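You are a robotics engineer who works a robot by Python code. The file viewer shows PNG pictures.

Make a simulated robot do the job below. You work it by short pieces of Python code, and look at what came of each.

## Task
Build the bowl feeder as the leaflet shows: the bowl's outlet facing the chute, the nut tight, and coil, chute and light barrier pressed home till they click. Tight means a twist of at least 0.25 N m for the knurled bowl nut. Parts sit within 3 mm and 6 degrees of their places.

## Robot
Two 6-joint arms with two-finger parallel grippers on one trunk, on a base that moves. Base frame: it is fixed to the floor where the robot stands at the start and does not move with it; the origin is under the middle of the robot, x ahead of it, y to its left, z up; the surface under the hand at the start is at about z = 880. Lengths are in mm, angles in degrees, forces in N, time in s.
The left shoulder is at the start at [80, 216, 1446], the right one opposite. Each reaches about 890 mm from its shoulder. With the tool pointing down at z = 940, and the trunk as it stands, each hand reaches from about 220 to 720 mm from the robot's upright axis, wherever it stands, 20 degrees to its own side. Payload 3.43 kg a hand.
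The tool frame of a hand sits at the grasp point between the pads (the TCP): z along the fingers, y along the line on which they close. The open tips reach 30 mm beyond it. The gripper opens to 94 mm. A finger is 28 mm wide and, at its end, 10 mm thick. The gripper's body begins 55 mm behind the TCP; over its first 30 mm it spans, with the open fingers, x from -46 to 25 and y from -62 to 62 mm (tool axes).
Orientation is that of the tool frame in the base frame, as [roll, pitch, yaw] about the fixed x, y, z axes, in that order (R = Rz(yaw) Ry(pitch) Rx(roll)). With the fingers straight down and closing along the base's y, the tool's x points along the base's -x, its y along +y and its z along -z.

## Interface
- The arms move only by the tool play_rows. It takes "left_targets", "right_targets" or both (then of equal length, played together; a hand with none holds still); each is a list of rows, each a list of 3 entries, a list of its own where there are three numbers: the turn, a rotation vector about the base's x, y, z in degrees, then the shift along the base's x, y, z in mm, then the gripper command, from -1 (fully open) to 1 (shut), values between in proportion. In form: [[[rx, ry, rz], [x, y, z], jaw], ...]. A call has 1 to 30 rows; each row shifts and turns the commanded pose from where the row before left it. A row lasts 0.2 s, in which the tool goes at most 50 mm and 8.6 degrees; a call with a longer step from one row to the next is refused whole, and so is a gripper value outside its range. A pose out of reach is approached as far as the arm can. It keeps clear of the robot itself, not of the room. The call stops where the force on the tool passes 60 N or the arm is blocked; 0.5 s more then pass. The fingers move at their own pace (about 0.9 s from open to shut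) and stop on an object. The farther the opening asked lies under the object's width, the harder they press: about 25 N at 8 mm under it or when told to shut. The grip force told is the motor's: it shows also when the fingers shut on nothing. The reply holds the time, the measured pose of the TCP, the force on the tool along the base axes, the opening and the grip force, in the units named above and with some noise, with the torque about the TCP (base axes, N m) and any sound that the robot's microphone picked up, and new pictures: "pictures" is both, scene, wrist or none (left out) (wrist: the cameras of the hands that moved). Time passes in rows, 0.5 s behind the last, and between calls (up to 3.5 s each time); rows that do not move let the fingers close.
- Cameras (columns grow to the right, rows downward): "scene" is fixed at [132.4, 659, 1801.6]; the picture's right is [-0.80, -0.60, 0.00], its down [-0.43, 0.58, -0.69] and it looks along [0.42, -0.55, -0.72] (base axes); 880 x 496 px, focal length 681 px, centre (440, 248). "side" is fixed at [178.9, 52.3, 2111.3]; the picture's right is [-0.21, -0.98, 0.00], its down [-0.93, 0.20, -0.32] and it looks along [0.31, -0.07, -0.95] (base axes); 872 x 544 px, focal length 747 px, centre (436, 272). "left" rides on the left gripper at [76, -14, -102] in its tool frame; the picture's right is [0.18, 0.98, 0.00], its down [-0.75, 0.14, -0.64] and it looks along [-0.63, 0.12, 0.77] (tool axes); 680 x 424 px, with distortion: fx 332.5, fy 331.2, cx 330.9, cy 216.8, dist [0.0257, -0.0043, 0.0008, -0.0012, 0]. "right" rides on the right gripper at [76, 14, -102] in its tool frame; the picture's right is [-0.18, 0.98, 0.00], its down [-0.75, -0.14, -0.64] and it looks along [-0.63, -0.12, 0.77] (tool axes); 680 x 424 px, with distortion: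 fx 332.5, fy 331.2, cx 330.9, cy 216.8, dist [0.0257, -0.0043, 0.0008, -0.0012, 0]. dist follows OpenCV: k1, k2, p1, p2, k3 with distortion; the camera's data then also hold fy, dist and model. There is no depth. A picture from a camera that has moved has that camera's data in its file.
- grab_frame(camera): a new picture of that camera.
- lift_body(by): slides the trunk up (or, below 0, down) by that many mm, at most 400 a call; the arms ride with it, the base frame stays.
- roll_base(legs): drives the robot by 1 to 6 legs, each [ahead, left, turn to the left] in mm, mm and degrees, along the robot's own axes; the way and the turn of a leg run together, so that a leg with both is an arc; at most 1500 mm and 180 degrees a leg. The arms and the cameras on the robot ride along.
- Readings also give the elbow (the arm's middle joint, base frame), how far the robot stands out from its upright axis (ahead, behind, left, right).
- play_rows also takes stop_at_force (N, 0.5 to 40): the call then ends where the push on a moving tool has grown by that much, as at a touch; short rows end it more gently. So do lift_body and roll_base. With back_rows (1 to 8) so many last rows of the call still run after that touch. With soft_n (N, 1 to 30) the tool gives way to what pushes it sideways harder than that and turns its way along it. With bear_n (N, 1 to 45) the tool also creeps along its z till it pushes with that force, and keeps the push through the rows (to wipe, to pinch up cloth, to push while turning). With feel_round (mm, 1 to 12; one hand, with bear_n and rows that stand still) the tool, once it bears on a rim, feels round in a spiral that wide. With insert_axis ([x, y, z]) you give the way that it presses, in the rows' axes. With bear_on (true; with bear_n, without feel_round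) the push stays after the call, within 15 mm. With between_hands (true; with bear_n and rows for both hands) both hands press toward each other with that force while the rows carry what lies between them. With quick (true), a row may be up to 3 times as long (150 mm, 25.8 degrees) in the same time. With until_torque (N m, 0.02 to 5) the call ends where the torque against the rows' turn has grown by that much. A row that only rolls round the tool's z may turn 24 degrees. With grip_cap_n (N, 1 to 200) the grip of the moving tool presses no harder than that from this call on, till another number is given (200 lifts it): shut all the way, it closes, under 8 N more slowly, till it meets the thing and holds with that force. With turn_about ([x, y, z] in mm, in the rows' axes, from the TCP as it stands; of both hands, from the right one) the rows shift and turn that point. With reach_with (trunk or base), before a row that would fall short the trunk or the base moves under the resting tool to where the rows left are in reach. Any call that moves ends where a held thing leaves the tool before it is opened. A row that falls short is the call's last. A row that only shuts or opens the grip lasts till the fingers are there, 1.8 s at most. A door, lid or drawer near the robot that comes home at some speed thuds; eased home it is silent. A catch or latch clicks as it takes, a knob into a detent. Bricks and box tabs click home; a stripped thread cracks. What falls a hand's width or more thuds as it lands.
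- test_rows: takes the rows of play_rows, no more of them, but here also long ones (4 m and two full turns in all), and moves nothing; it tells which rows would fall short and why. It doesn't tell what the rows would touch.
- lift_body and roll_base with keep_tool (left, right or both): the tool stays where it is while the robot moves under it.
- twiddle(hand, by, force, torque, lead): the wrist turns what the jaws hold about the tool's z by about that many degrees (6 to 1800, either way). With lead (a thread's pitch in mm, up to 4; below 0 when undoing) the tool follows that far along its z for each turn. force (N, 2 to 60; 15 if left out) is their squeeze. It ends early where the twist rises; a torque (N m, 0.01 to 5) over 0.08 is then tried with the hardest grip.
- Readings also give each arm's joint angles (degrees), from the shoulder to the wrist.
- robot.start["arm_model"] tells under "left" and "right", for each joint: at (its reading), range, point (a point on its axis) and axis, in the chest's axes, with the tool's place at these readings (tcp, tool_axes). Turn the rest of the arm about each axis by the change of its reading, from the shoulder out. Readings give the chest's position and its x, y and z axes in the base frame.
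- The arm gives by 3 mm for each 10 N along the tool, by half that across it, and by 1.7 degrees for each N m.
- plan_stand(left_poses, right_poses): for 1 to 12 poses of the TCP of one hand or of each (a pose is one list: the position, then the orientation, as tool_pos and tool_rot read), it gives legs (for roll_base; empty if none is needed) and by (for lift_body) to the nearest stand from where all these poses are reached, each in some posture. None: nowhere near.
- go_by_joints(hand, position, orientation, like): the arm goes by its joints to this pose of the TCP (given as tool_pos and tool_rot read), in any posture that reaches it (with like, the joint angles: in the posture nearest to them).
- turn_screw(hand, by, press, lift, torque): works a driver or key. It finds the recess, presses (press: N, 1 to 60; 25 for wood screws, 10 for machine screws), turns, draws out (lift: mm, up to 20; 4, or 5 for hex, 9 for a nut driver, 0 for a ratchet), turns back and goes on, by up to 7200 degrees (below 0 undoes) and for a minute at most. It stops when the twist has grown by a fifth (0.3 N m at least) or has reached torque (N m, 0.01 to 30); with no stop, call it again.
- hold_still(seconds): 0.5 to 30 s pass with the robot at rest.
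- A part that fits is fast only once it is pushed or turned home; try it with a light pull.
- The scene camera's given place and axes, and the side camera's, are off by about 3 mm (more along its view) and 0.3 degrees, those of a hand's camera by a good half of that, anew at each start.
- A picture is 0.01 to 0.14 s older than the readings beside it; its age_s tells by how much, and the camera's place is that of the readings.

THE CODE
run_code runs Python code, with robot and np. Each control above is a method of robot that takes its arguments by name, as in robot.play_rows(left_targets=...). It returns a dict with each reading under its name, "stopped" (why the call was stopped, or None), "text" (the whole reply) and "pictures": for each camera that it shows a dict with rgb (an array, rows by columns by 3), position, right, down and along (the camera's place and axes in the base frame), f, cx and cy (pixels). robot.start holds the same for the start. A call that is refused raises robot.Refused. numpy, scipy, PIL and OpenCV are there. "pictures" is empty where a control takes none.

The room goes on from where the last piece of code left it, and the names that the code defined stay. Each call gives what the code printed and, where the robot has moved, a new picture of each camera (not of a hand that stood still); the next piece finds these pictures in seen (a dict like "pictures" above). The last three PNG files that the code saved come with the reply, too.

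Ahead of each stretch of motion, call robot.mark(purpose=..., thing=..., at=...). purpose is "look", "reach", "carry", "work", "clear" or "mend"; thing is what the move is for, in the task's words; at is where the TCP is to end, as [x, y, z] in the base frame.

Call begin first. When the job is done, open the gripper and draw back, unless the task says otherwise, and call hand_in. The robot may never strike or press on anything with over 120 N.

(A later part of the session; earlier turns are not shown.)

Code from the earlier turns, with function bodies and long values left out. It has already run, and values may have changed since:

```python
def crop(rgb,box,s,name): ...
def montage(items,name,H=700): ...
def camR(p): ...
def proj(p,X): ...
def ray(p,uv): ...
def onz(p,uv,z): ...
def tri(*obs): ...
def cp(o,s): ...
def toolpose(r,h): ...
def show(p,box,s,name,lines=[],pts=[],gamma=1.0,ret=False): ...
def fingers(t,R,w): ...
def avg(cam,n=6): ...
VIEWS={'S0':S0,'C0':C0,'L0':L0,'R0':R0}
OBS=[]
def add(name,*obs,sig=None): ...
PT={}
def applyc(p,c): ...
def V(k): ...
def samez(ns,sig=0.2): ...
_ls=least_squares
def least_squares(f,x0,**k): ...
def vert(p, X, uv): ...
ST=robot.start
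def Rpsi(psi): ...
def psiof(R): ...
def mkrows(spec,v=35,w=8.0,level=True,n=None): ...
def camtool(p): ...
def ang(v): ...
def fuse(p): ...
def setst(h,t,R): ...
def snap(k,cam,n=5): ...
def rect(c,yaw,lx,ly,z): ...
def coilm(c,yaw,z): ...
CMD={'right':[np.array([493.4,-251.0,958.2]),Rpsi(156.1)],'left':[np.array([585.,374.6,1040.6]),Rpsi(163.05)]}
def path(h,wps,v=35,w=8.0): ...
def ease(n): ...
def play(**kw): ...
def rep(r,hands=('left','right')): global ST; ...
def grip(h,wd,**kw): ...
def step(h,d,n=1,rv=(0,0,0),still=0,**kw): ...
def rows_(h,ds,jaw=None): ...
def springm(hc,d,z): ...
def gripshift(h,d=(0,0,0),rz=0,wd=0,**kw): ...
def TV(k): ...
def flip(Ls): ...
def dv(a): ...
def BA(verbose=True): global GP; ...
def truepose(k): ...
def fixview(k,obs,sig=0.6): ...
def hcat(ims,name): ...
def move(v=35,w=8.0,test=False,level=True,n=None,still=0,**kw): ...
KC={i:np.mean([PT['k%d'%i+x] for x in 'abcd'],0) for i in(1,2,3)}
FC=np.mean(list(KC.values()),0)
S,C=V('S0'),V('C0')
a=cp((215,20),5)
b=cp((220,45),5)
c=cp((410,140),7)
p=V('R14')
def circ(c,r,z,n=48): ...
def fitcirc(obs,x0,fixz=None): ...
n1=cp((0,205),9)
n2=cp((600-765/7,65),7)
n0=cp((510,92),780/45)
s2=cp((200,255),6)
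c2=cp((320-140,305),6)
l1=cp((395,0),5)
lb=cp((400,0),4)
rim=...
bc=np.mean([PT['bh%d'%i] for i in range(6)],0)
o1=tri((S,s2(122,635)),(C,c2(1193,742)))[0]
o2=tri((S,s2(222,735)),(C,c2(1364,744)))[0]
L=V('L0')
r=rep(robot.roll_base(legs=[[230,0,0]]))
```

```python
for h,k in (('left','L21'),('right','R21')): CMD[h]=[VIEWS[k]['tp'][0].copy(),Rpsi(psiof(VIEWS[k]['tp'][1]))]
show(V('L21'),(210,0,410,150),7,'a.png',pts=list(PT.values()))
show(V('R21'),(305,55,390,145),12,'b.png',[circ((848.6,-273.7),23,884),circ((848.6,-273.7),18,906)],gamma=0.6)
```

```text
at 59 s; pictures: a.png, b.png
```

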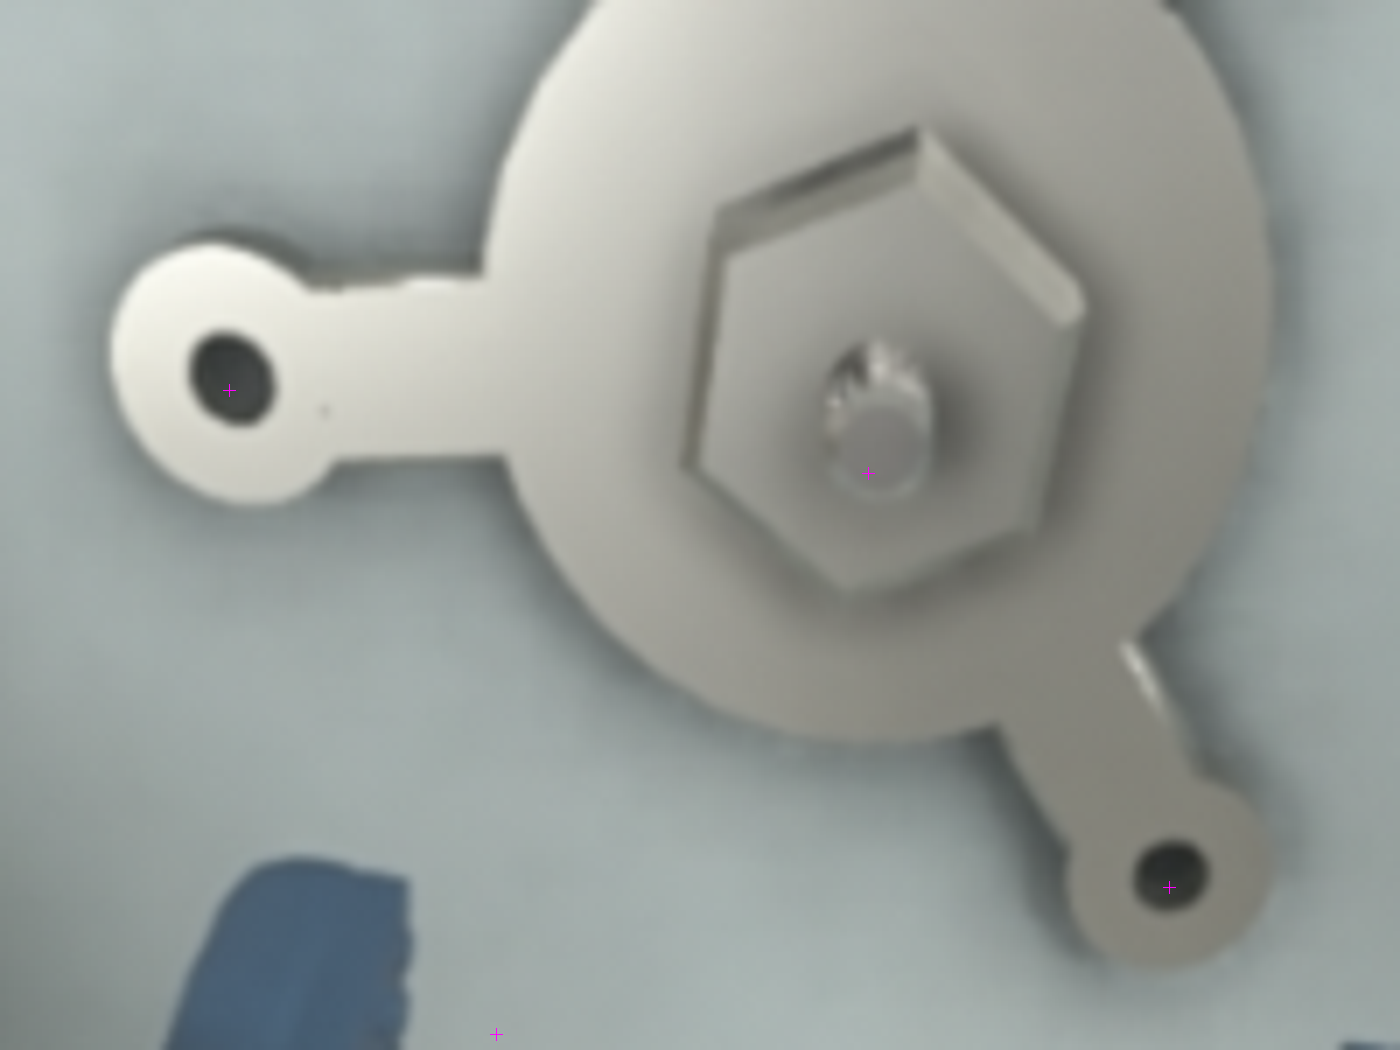

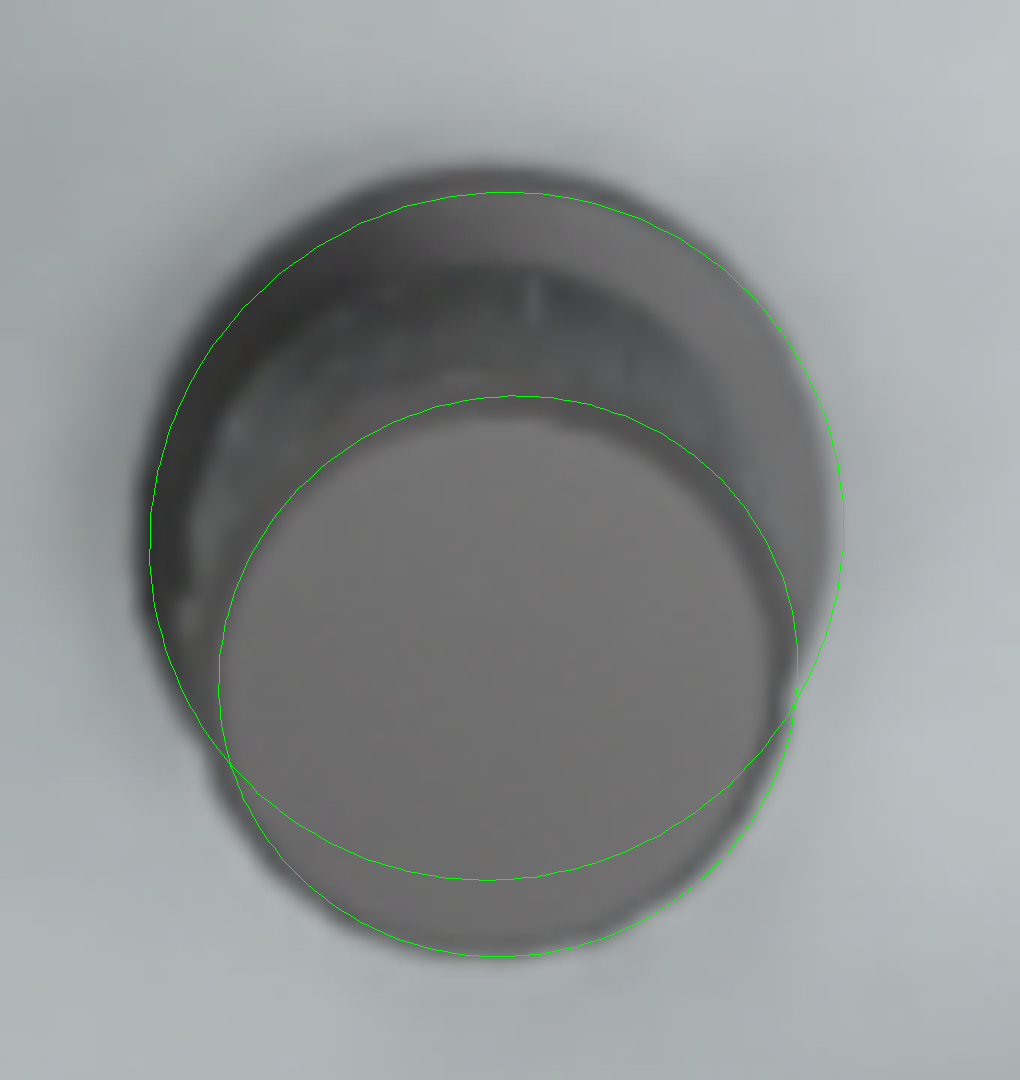

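```python
a=cp((210,0),7); p=V('L21')
for z in (887,888,889):
    h1,h0=onz(p,a(232,378),z),onz(p,a(1171,875),z); print(z,h1,h0,np.linalg.norm(h1-h0),ang(h0-h1))
h1,h0=onz(p,a(232,378),888),onz(p,a(1171,875),888)
spc=(h0+h1)/2+np.linalg.norm(h1-h0)/(2*3**.5)*dv(ang(h0-h1)+90); print(spc,vert(p,spc,a(879,449)),vert(p,spc,a(883,388)))
print(fitcirc([(p,a(*u)) for u in [(597,0),(510,150),(483,270),(505,460),(620,640),(800,733),(990,725),(1150,625),(1255,430),(1272,280),(1165,0)]],(802,375,38,888),888))
for u in [(921,124),(716,209),(680,464),(1084,280)]:
    X=onz(p,a(*u),888); print(np.linalg.norm((X-spc)[:2]),ang(X-spc)%60)
print('hole',np.linalg.norm(onz(p,a(189,372),888)-onz(p,a(275,385),888)))
b=cp((305,55),12); p=V('R21')
nf=fitcirc([(p,b(*u)) for u in [(135,520),(160,390),(235,275),(360,190),(490,165),(620,188),(730,265),(805,380),(832,520),(165,680)]],(849,-273,23,880),881); print(nf)
nt=fitcirc([(p,b(*u)) for u in [(222,680),(300,490),(500,418),(690,490),(768,680),(690,865),(500,938),(300,870)]],(849,-273,17,908),907); print(nt)
nut=nf[0][:2]
move(left=[((spc[0],spc[1],960),162.9,56),((spc[0],spc[1],919.8),162.9,56)],right=[((nut[0],nut[1],965),250,58),((nut[0],nut[1],917),250,58)],v=28,test=True)
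```

```text
887 [795.82 309.2  887.  ] [860.39 403.22 887.  ] 114.06418726974746 55.521307616338134
888 [795.6  309.47 888.  ] [859.92 403.13 888.  ] 113.62264946147505 55.52130761633813
889 [795.38 309.74 889.  ] [859.46 403.04 889.  ] 113.18111165320252 55.52130761633814
[800.73 374.87 888.  ] (np.float64(920.3), np.float64(0.02)) (np.float64(900.0), np.float64(0.78))
(array([800.76, 374.93,  39.84, 888.  ]), np.float64(0.15321695464609622))
20.627185342924424 42.07386626421746
20.462301133403162 43.861889761258595
22.891139543213598 50.385329692522404
21.639504305293354 42.03502948523564
hole 8.593891132693473
(array([ 849.24, -274.41,   23.37,  880.  ]), np.float64(0.14832383948643887))
(array([ 849.17, -274.49,   16.91,  908.  ]), np.float64(0.2257883498580586))
8 every row is in reach
at 59 s; pictures: scene, side
```

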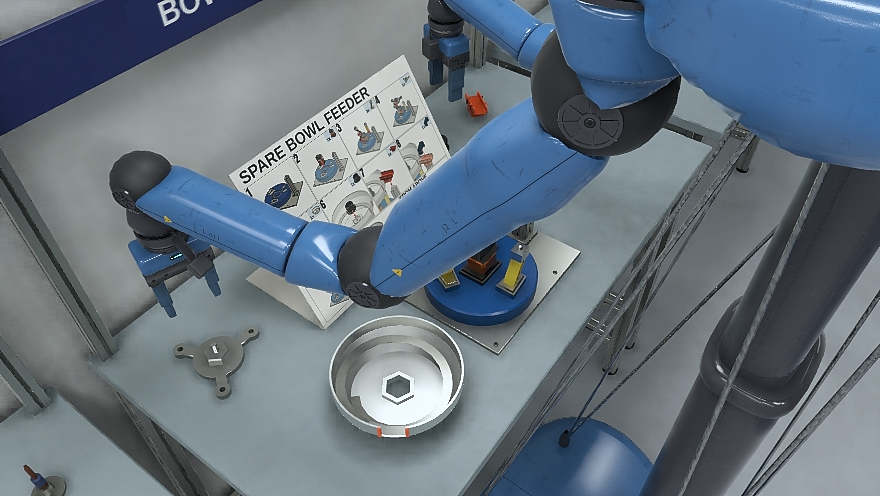

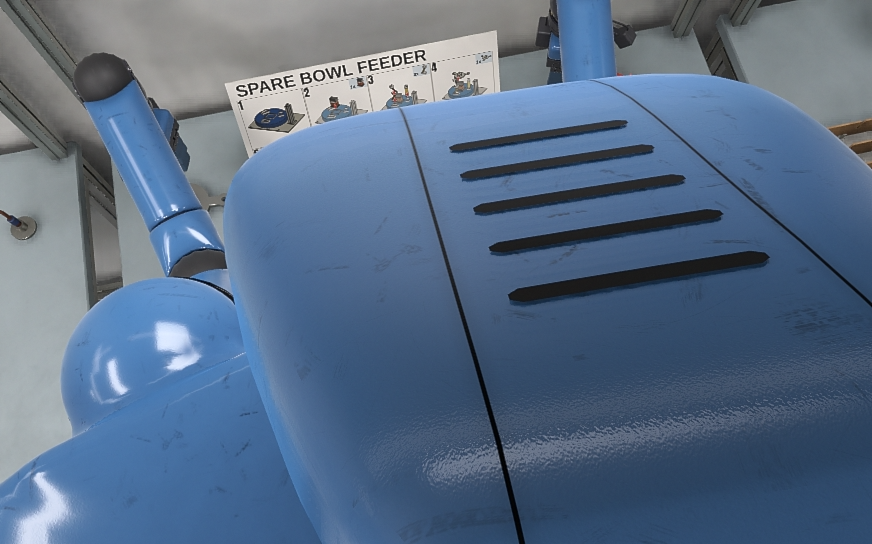

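```python
robot.mark(purpose='reach',thing='spider (bowl carrier) and bowl nut',at=[spc[0],spc[1],920.5])
move(left=[((spc[0],spc[1],960),162.9,56),((spc[0],spc[1],920.5),162.9,56)],right=[((nut[0],nut[1],965),250,58),((nut[0],nut[1],917.5),250,58)],v=24)
snap('L22','left'); snap('R22','right')
def spiderm(c,yaw,z):
    c=np.array([c[0],c[1],0.]); M=[circ(c,40,z+8),circ(c,5,z+40)]+[circ(c+65.6*dv(yaw+120*i),4.3,z+8,16) for i in range(3)]
    M.append([c+20.5*dv(yaw+17.5+60*i)+[0,0,z+8] for i in range(7)]); return M
show(TV('L22'),(120,0,540,290),3.6,'a.png',flip(spiderm((0,0),25.5-162.9,-40.5)),gamma=1.2)
def nutm(c,z): return [circ(c,23.2,z),circ(c,16.9,z+28)]
show(TV('R22'),(220,60,440,280),5.5,'b.png',flip(nutm((0,0),-37.5)),gamma=0.6)
```

```text
t 60.7 stopped None {} chest [231.4, -0.4, 1504.4]
  left [801.6 375.2 923.1] psi 162.9 tilt [-0.06 -0.19] dev [0.87 0.33 2.6 ] F [-0.6, -0.8, -0.3] T [0.01, 0.02, -0.01] w 58.0 g 0.0
  right [ 849.9 -273.9  917.1] psi 250.0 tilt [-0.03  0.22] dev [ 0.66  0.51 -0.4 ] F [-0.2, 0.1, -1.1] T [-0.01, -0.01, 0.02] w 58.8 g 0.0
L22 pose [801.87 374.3  923.77] 162.97 [-0.03 -0.26]
R22 pose [ 849.69 -274.41  917.23] 250.02 [-0.08  0.17]
at 61 s; pictures: scene, right, left, side, a.png, b.png
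```

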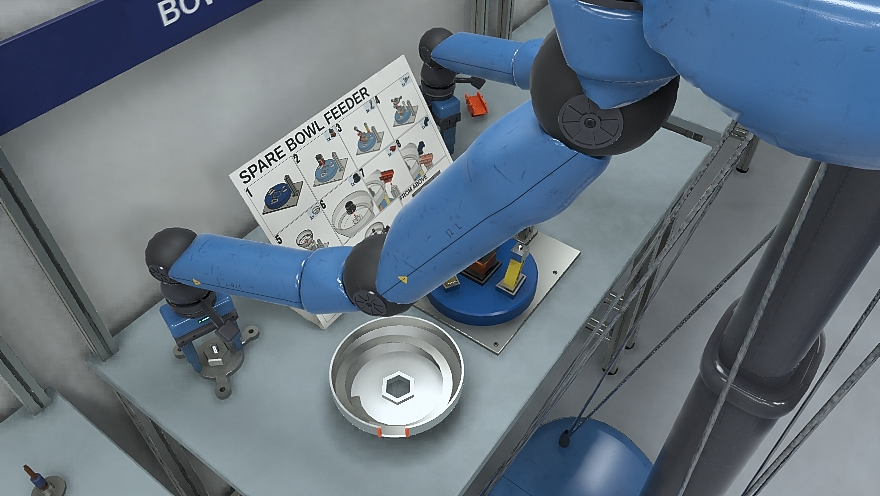

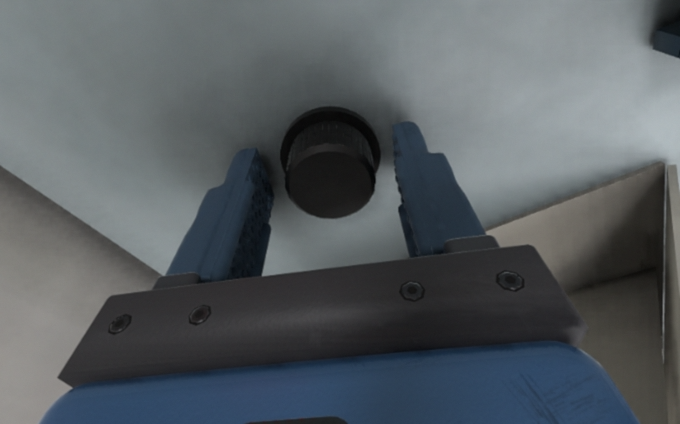

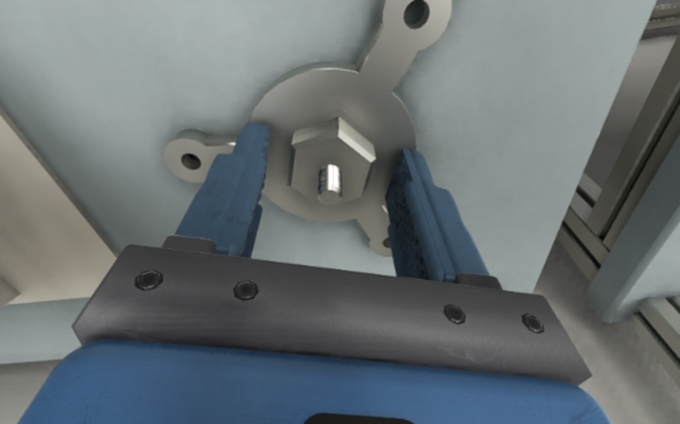

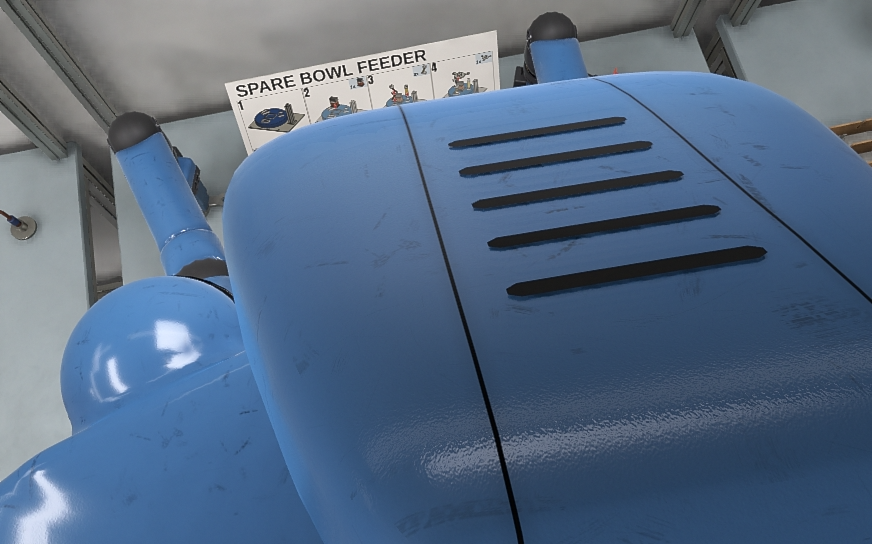

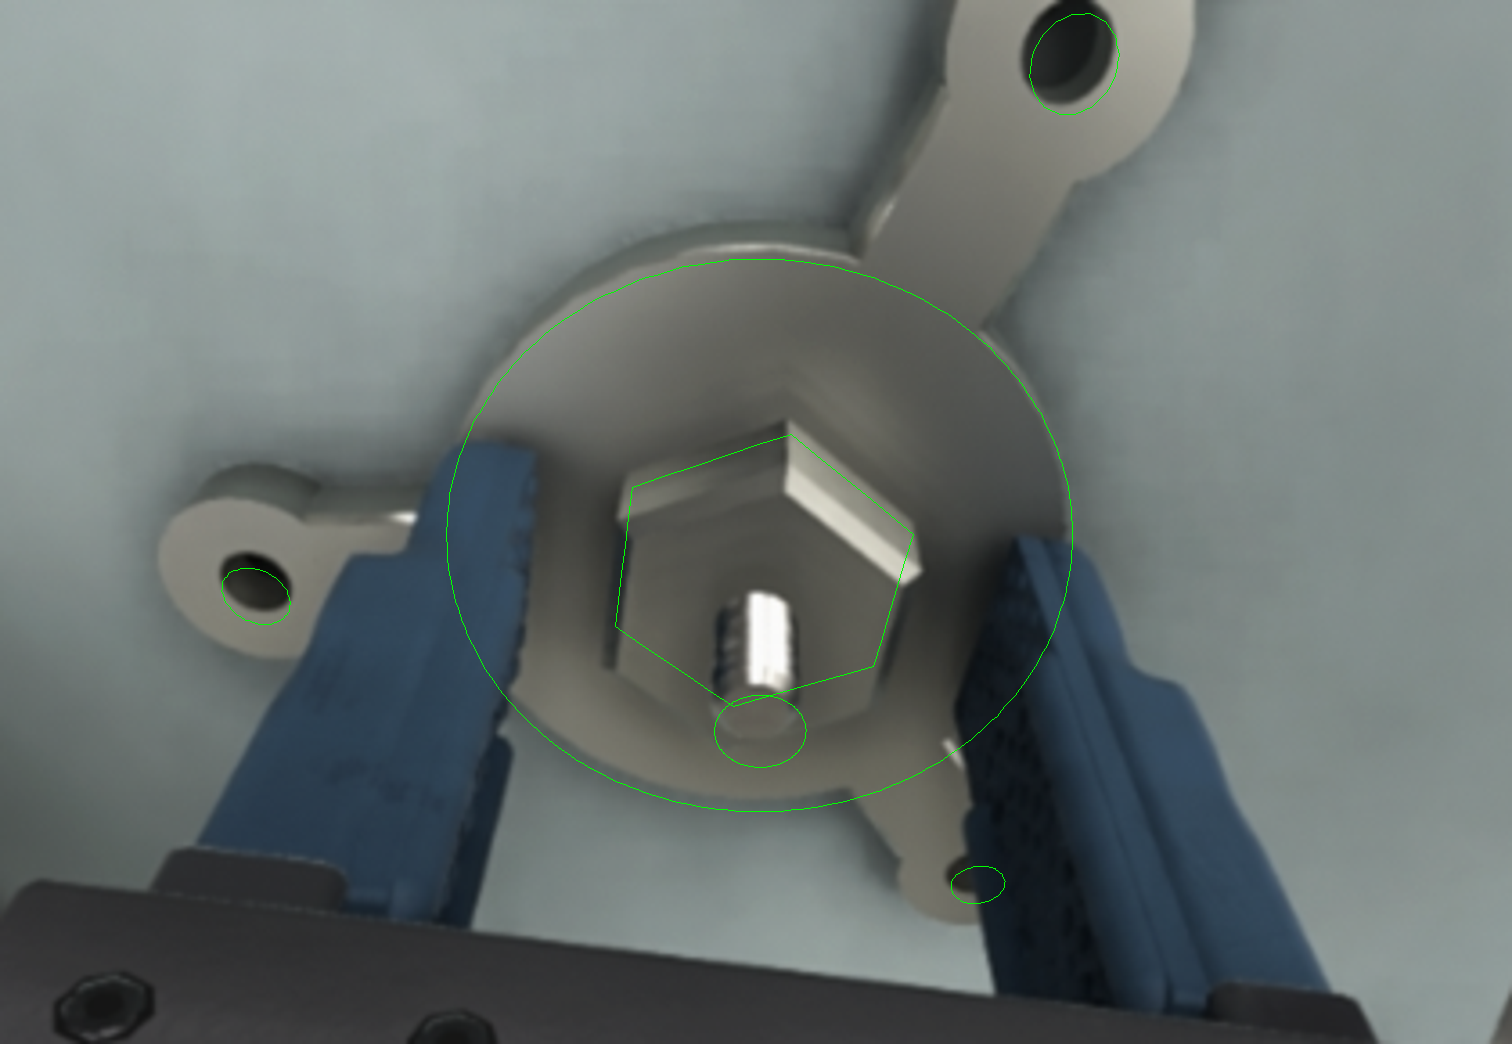

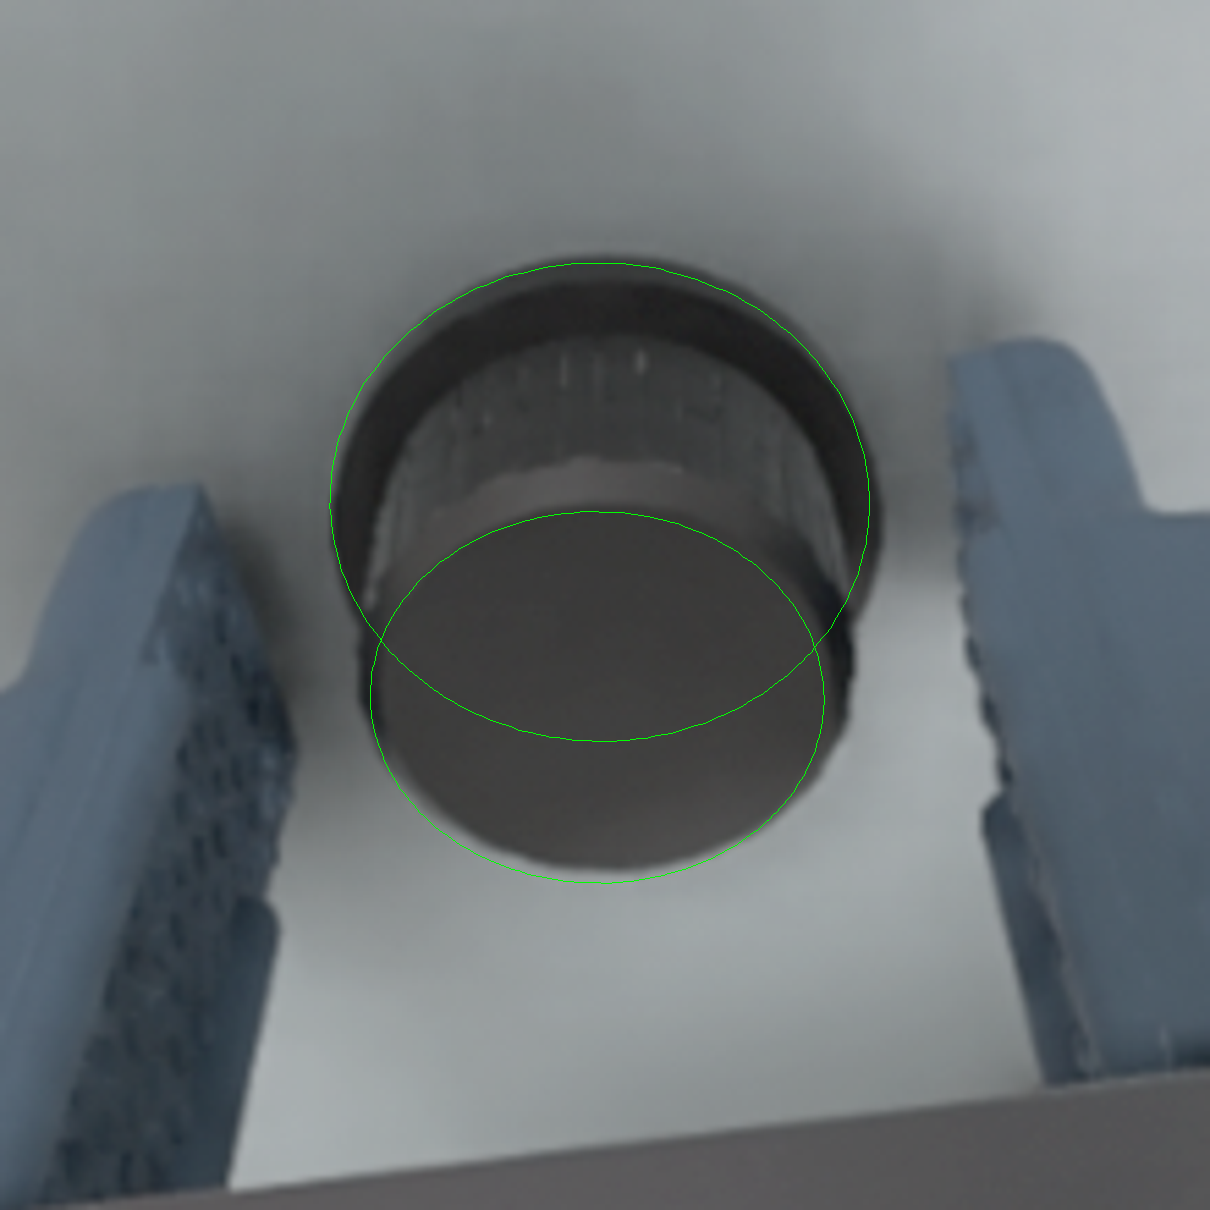

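```python
a=cp((120,0),3.6); T=TV('L22')
def fitspider(T,obs,x0):
    # tool frame; x = cx,cy,ztop,yaw
    def f(x): return np.concatenate([proj(T,np.array([x[0],x[1],x[2]])+65.6*dv(x[3]+120*i))[0]-u for i,u in obs])
    s=_ls(f,np.array(x0,float)); return s.x,s.cost
print(fitspider(T,[(0,a(1068,51)),(2,a(257,580))],(0,0,33,17.5)))
print(fitcirc([(T,a(*u)) for u in [(500,363),(600,283),(760,247),(850,256),(1000,336),(1060,450),(1073,520),(520,695),(640,778),(760,798),(845,787)]],(0,0,40,35),35.3))
b=cp((220,60),5.5); T=TV('R22')
print(fitcirc([(T,b(*u)) for u in [(334,480),(380,365),(480,282),(605,255),(740,283),(840,372),(878,470)]],(0,0,23,37),37))
```

```text
(array([ 0.81, -0.56, 34.95, 17.53]), np.float64(3.346679281527725e-25))
(array([ 0.6 ,  0.  , 40.22, 35.  ]), np.float64(0.26447037978705035))
(array([ 0.62,  0.78, 23.31, 37.  ]), np.float64(0.09414273821823596))
at 61 s; pictures: none, as the robot has not moved
```

```python
dl=0.3*dv(163)+[0,0,-3]; dr=0.3*dv(250)+0.5*dv(160)
z=[[0,0,0],[0,0,0],1.0]
rep(play(left_targets=[[[0,0,0],dl.tolist(),1.0],z,z],right_targets=[[[0,0,0],dr.tolist(),1.0],z,z]))
snap('L23','left'); snap('R23','right')
assert 33<ST['left_width']<38 and 33<ST['right_width']<40
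robot.mark(purpose='carry',thing='spider (bowl carrier)',at=[FC[0],FC[1],1037])
CMD['left'][0]+=[0.5,0,2.5]
move(left=[((800,375,960),163),((795,365,1030),163)],right=[((849,-276,960),250),((845,-288,1060),250)],v=28)
snap('L24','left'); snap('R24','right')
show(TV('L24'),(120,0,540,290),3.6,'a.png',flip(spiderm((0,0),25.5-162.9,-40)),gamma=1.2)
show(TV('R24'),(220,60,440,280),5.5,'b.png',flip(nutm((0,0),-37.3)),gamma=0.6)
```

```text
t 61.8 stopped None {'left_mean force': [-0.66, -0.45, 3.43], 'right_mean force': [0.08, -0.11, 0.14]} chest [231.1, -0.6, 1504.4]
  left [802.9 374.7 919.5] psi 163.0 tilt [-0.15 -0.16] dev [ 2.46 -0.26  2.  ] F [-0.7, -0.5, 3.5] T [0.13, -0.22, -0.01] w 35.8 g 25.3
  right [ 849.5 -274.   916.7] psi 250.0 tilt [-0.03  0.22] dev [ 0.84  0.52 -0.8 ] F [0.3, -0.1, 0.2] T [-0.01, 0.02, 0.02] w 36.9 g 25.0
L23 pose [802.36 374.28 920.3 ] 163.05 [-0.12 -0.13]
R23 pose [ 849.3  -274.48  916.85] 250.02 [-0.07  0.18]
t 64.4 stopped None {} chest [231.9, -0.3, 1504.4]
  left [ 795.1  365.6 1027.1] psi 163.0 tilt [-0.06 -0.19] dev [ 0.1  0.6 -2.9] F [-0.4, 0.6, -2.9] T [0.02, 0.01, -0.03] w 35.8 g 24.5
  right [ 847.3 -288.4 1057.1] psi 250.0 tilt [-0.12  0.26] dev [ 2.3 -0.4 -2.9] F [-0.1, -0.3, -0.7] T [-0.03, -0.01, 0.0] w 36.9 g 24.8
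L24 pose [ 795.23  365.76 1027.71] 162.97 [-0.11 -0.18]
R24 pose [ 846.76 -288.3  1057.17] 249.98 [-0.16  0.2 ]
at 64 s; pictures: scene, right, left, side, a.png, b.png
```

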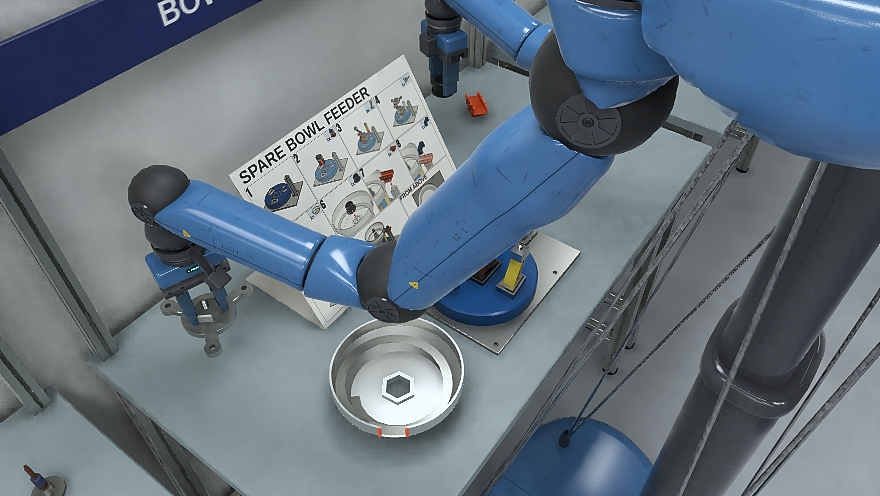

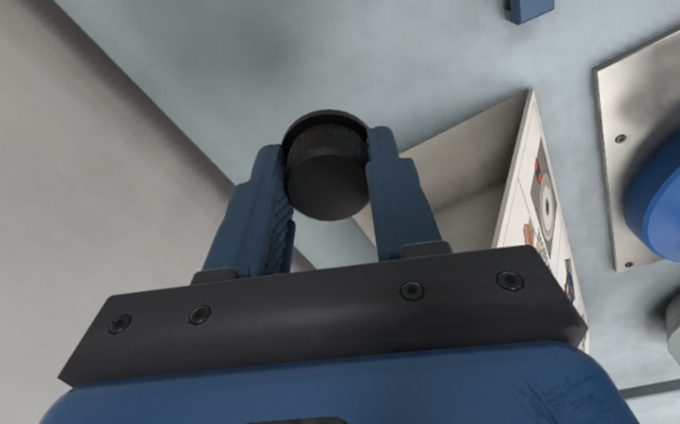

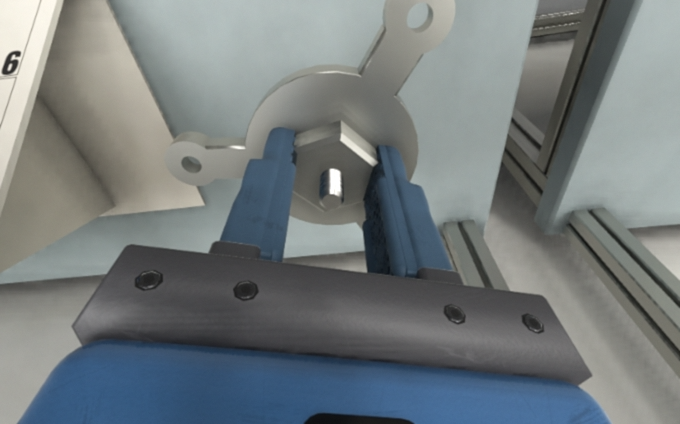

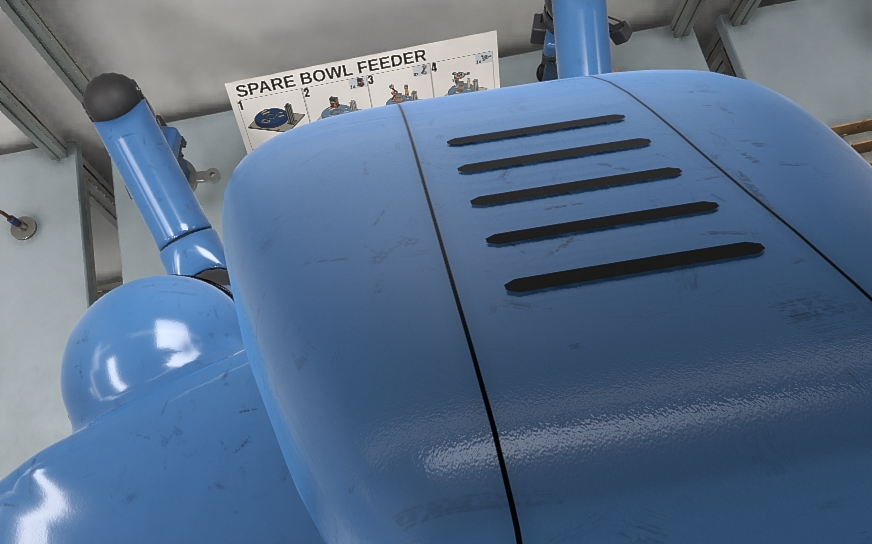

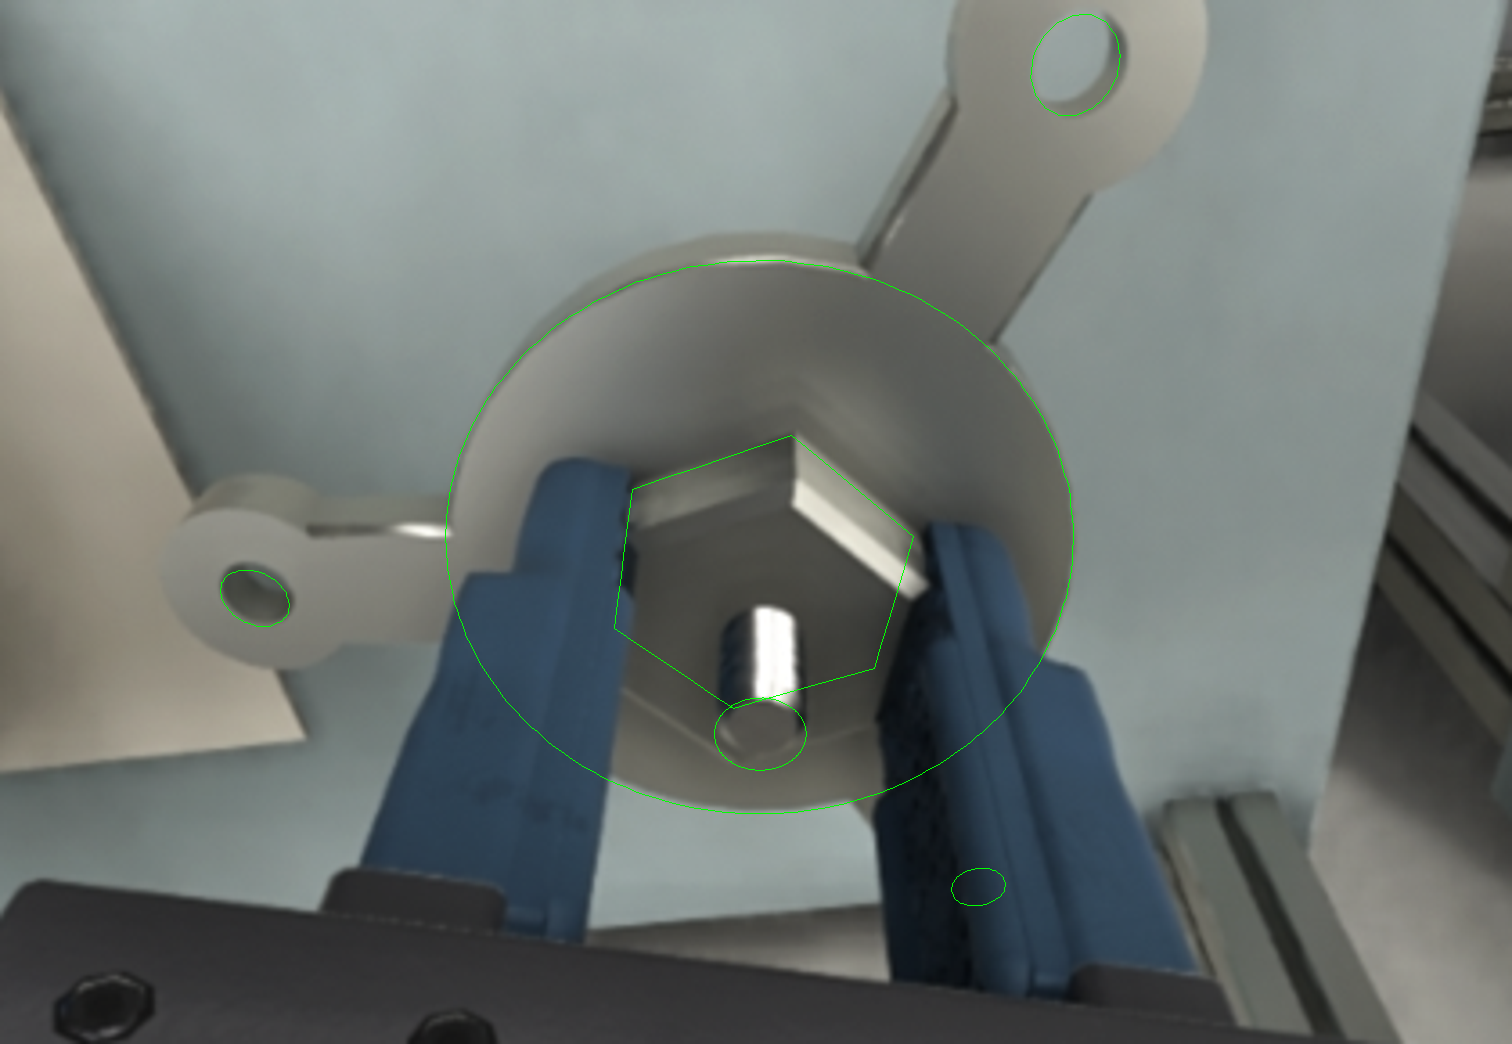

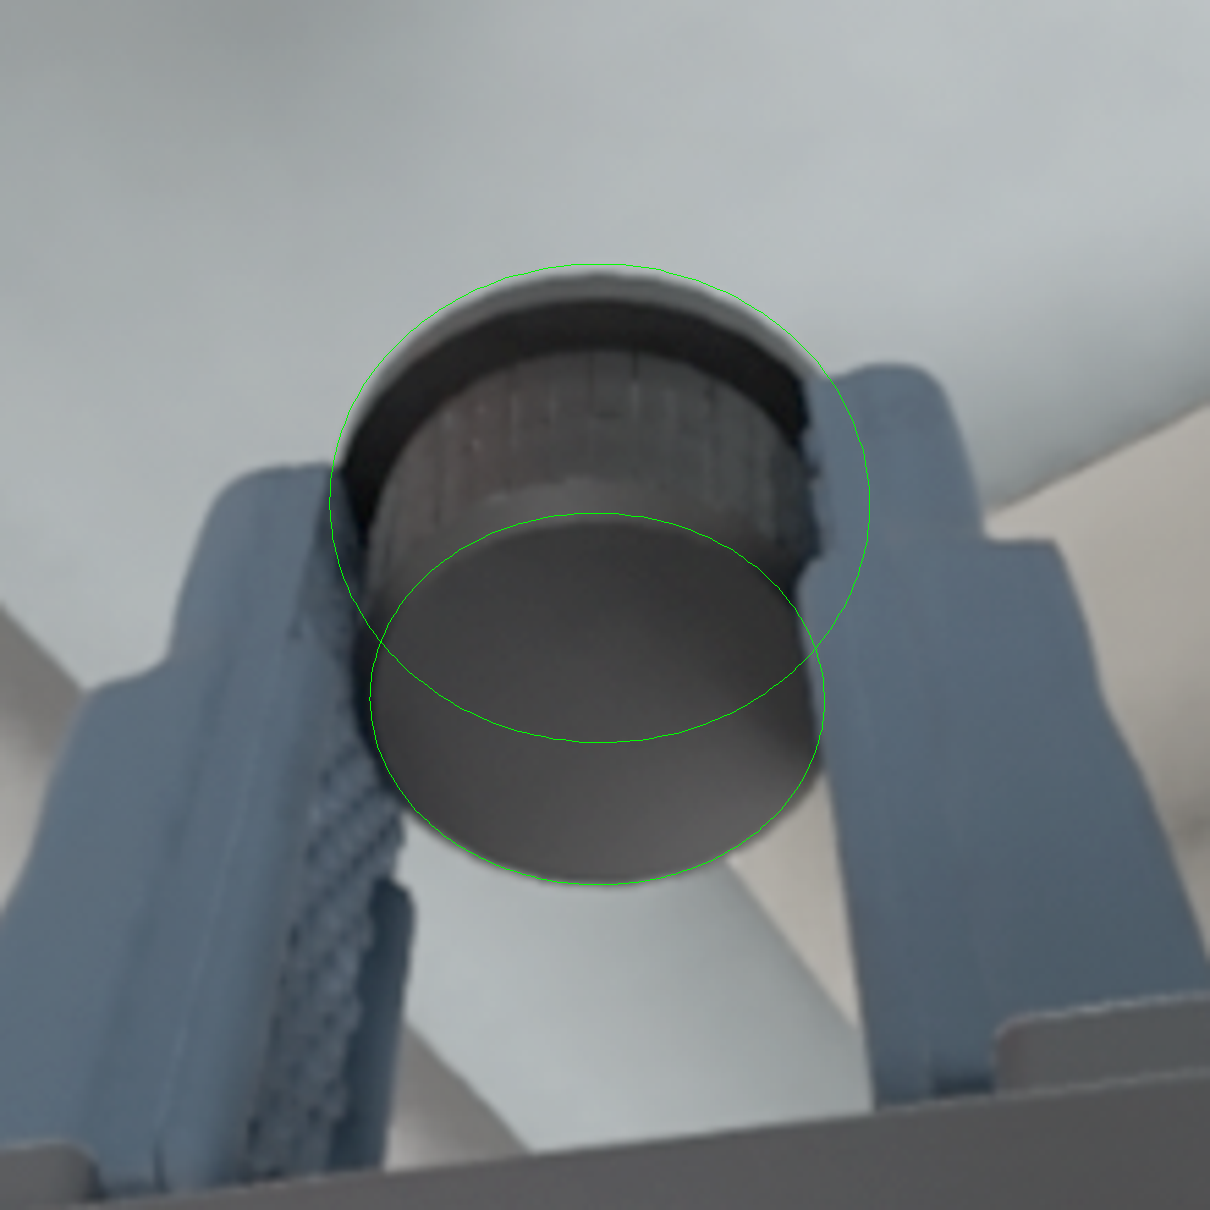

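```python
r=rep(robot.roll_base(legs=[[-250,0,0]])); print(r['robot x, y, heading'])
snap('L25','left'); snap('R25','right'); snap('S25','side'); snap('C25','scene')
for h,k in (('left','L25'),('right','R25')): CMD[h]=[VIEWS[k]['tp'][0].copy(),Rpsi(psiof(VIEWS[k]['tp'][1]))]
M=sum([springm(KC[i]+13.85*dv(d),d,920)[2:] for i,d in((1,271),(2,31),(3,151))],[])
hcat([show(V('S25'),(365,230,485,345),7,'',M,ret=True),show(V('C25'),(420,195,545,310),7,'',M,ret=True)],'c.png')
move(left=[((552,200,1058),185),((557,60,1064),206),((FC[0],FC[1],1054),210.7)],v=35,still=1)
p=snap('L26','left')
show(p,(120,0,540,290),3.6,'a.png',M,pts=list(PT.values()))
```

```text
t 66.4 stopped None {} chest [-9.0, 0.1, 1503.8]
  left [ 551.   370.8 1025.1] psi 163.2 tilt [-0.37 -0.2 ] dev [-244.     5.8   -4.9] F [0.7, -0.4, -3.2] T [0.0, 0.02, 0.01] w 35.8 g 25.5
  right [ 605.6 -283.2 1054.8] psi 250.3 tilt [-0.28  0.1 ] dev [-239.4    4.8   -5.2] F [0.1, -0.2, -0.5] T [0.01, 0.04, 0.02] w 36.9 g 25.2
[-16.0, -4.6, -0.1]
L25 pose [ 551.07  370.34 1025.8 ] 163.26 [-0.34 -0.18]
R25 pose [ 605.07 -282.65 1054.97] 250.3 [-0.32  0.09]
t 69.8 stopped None {} chest [-15.2, 0.1, 1502.7]
  left [ 551.4  -10.3 1058.5] psi 210.7 tilt [0.22 0.02] dev [-6.5   0.35  4.5 ] F [-0.6, 0.6, -3.7] T [-0.05, 0.03, 0.0] w 35.8 g 24.6
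L26 pose [ 551.99  -11.3  1058.04] 210.64 [0.22 0.04]
at 70 s; pictures: scene, right, left, side, c.png, a.png
```

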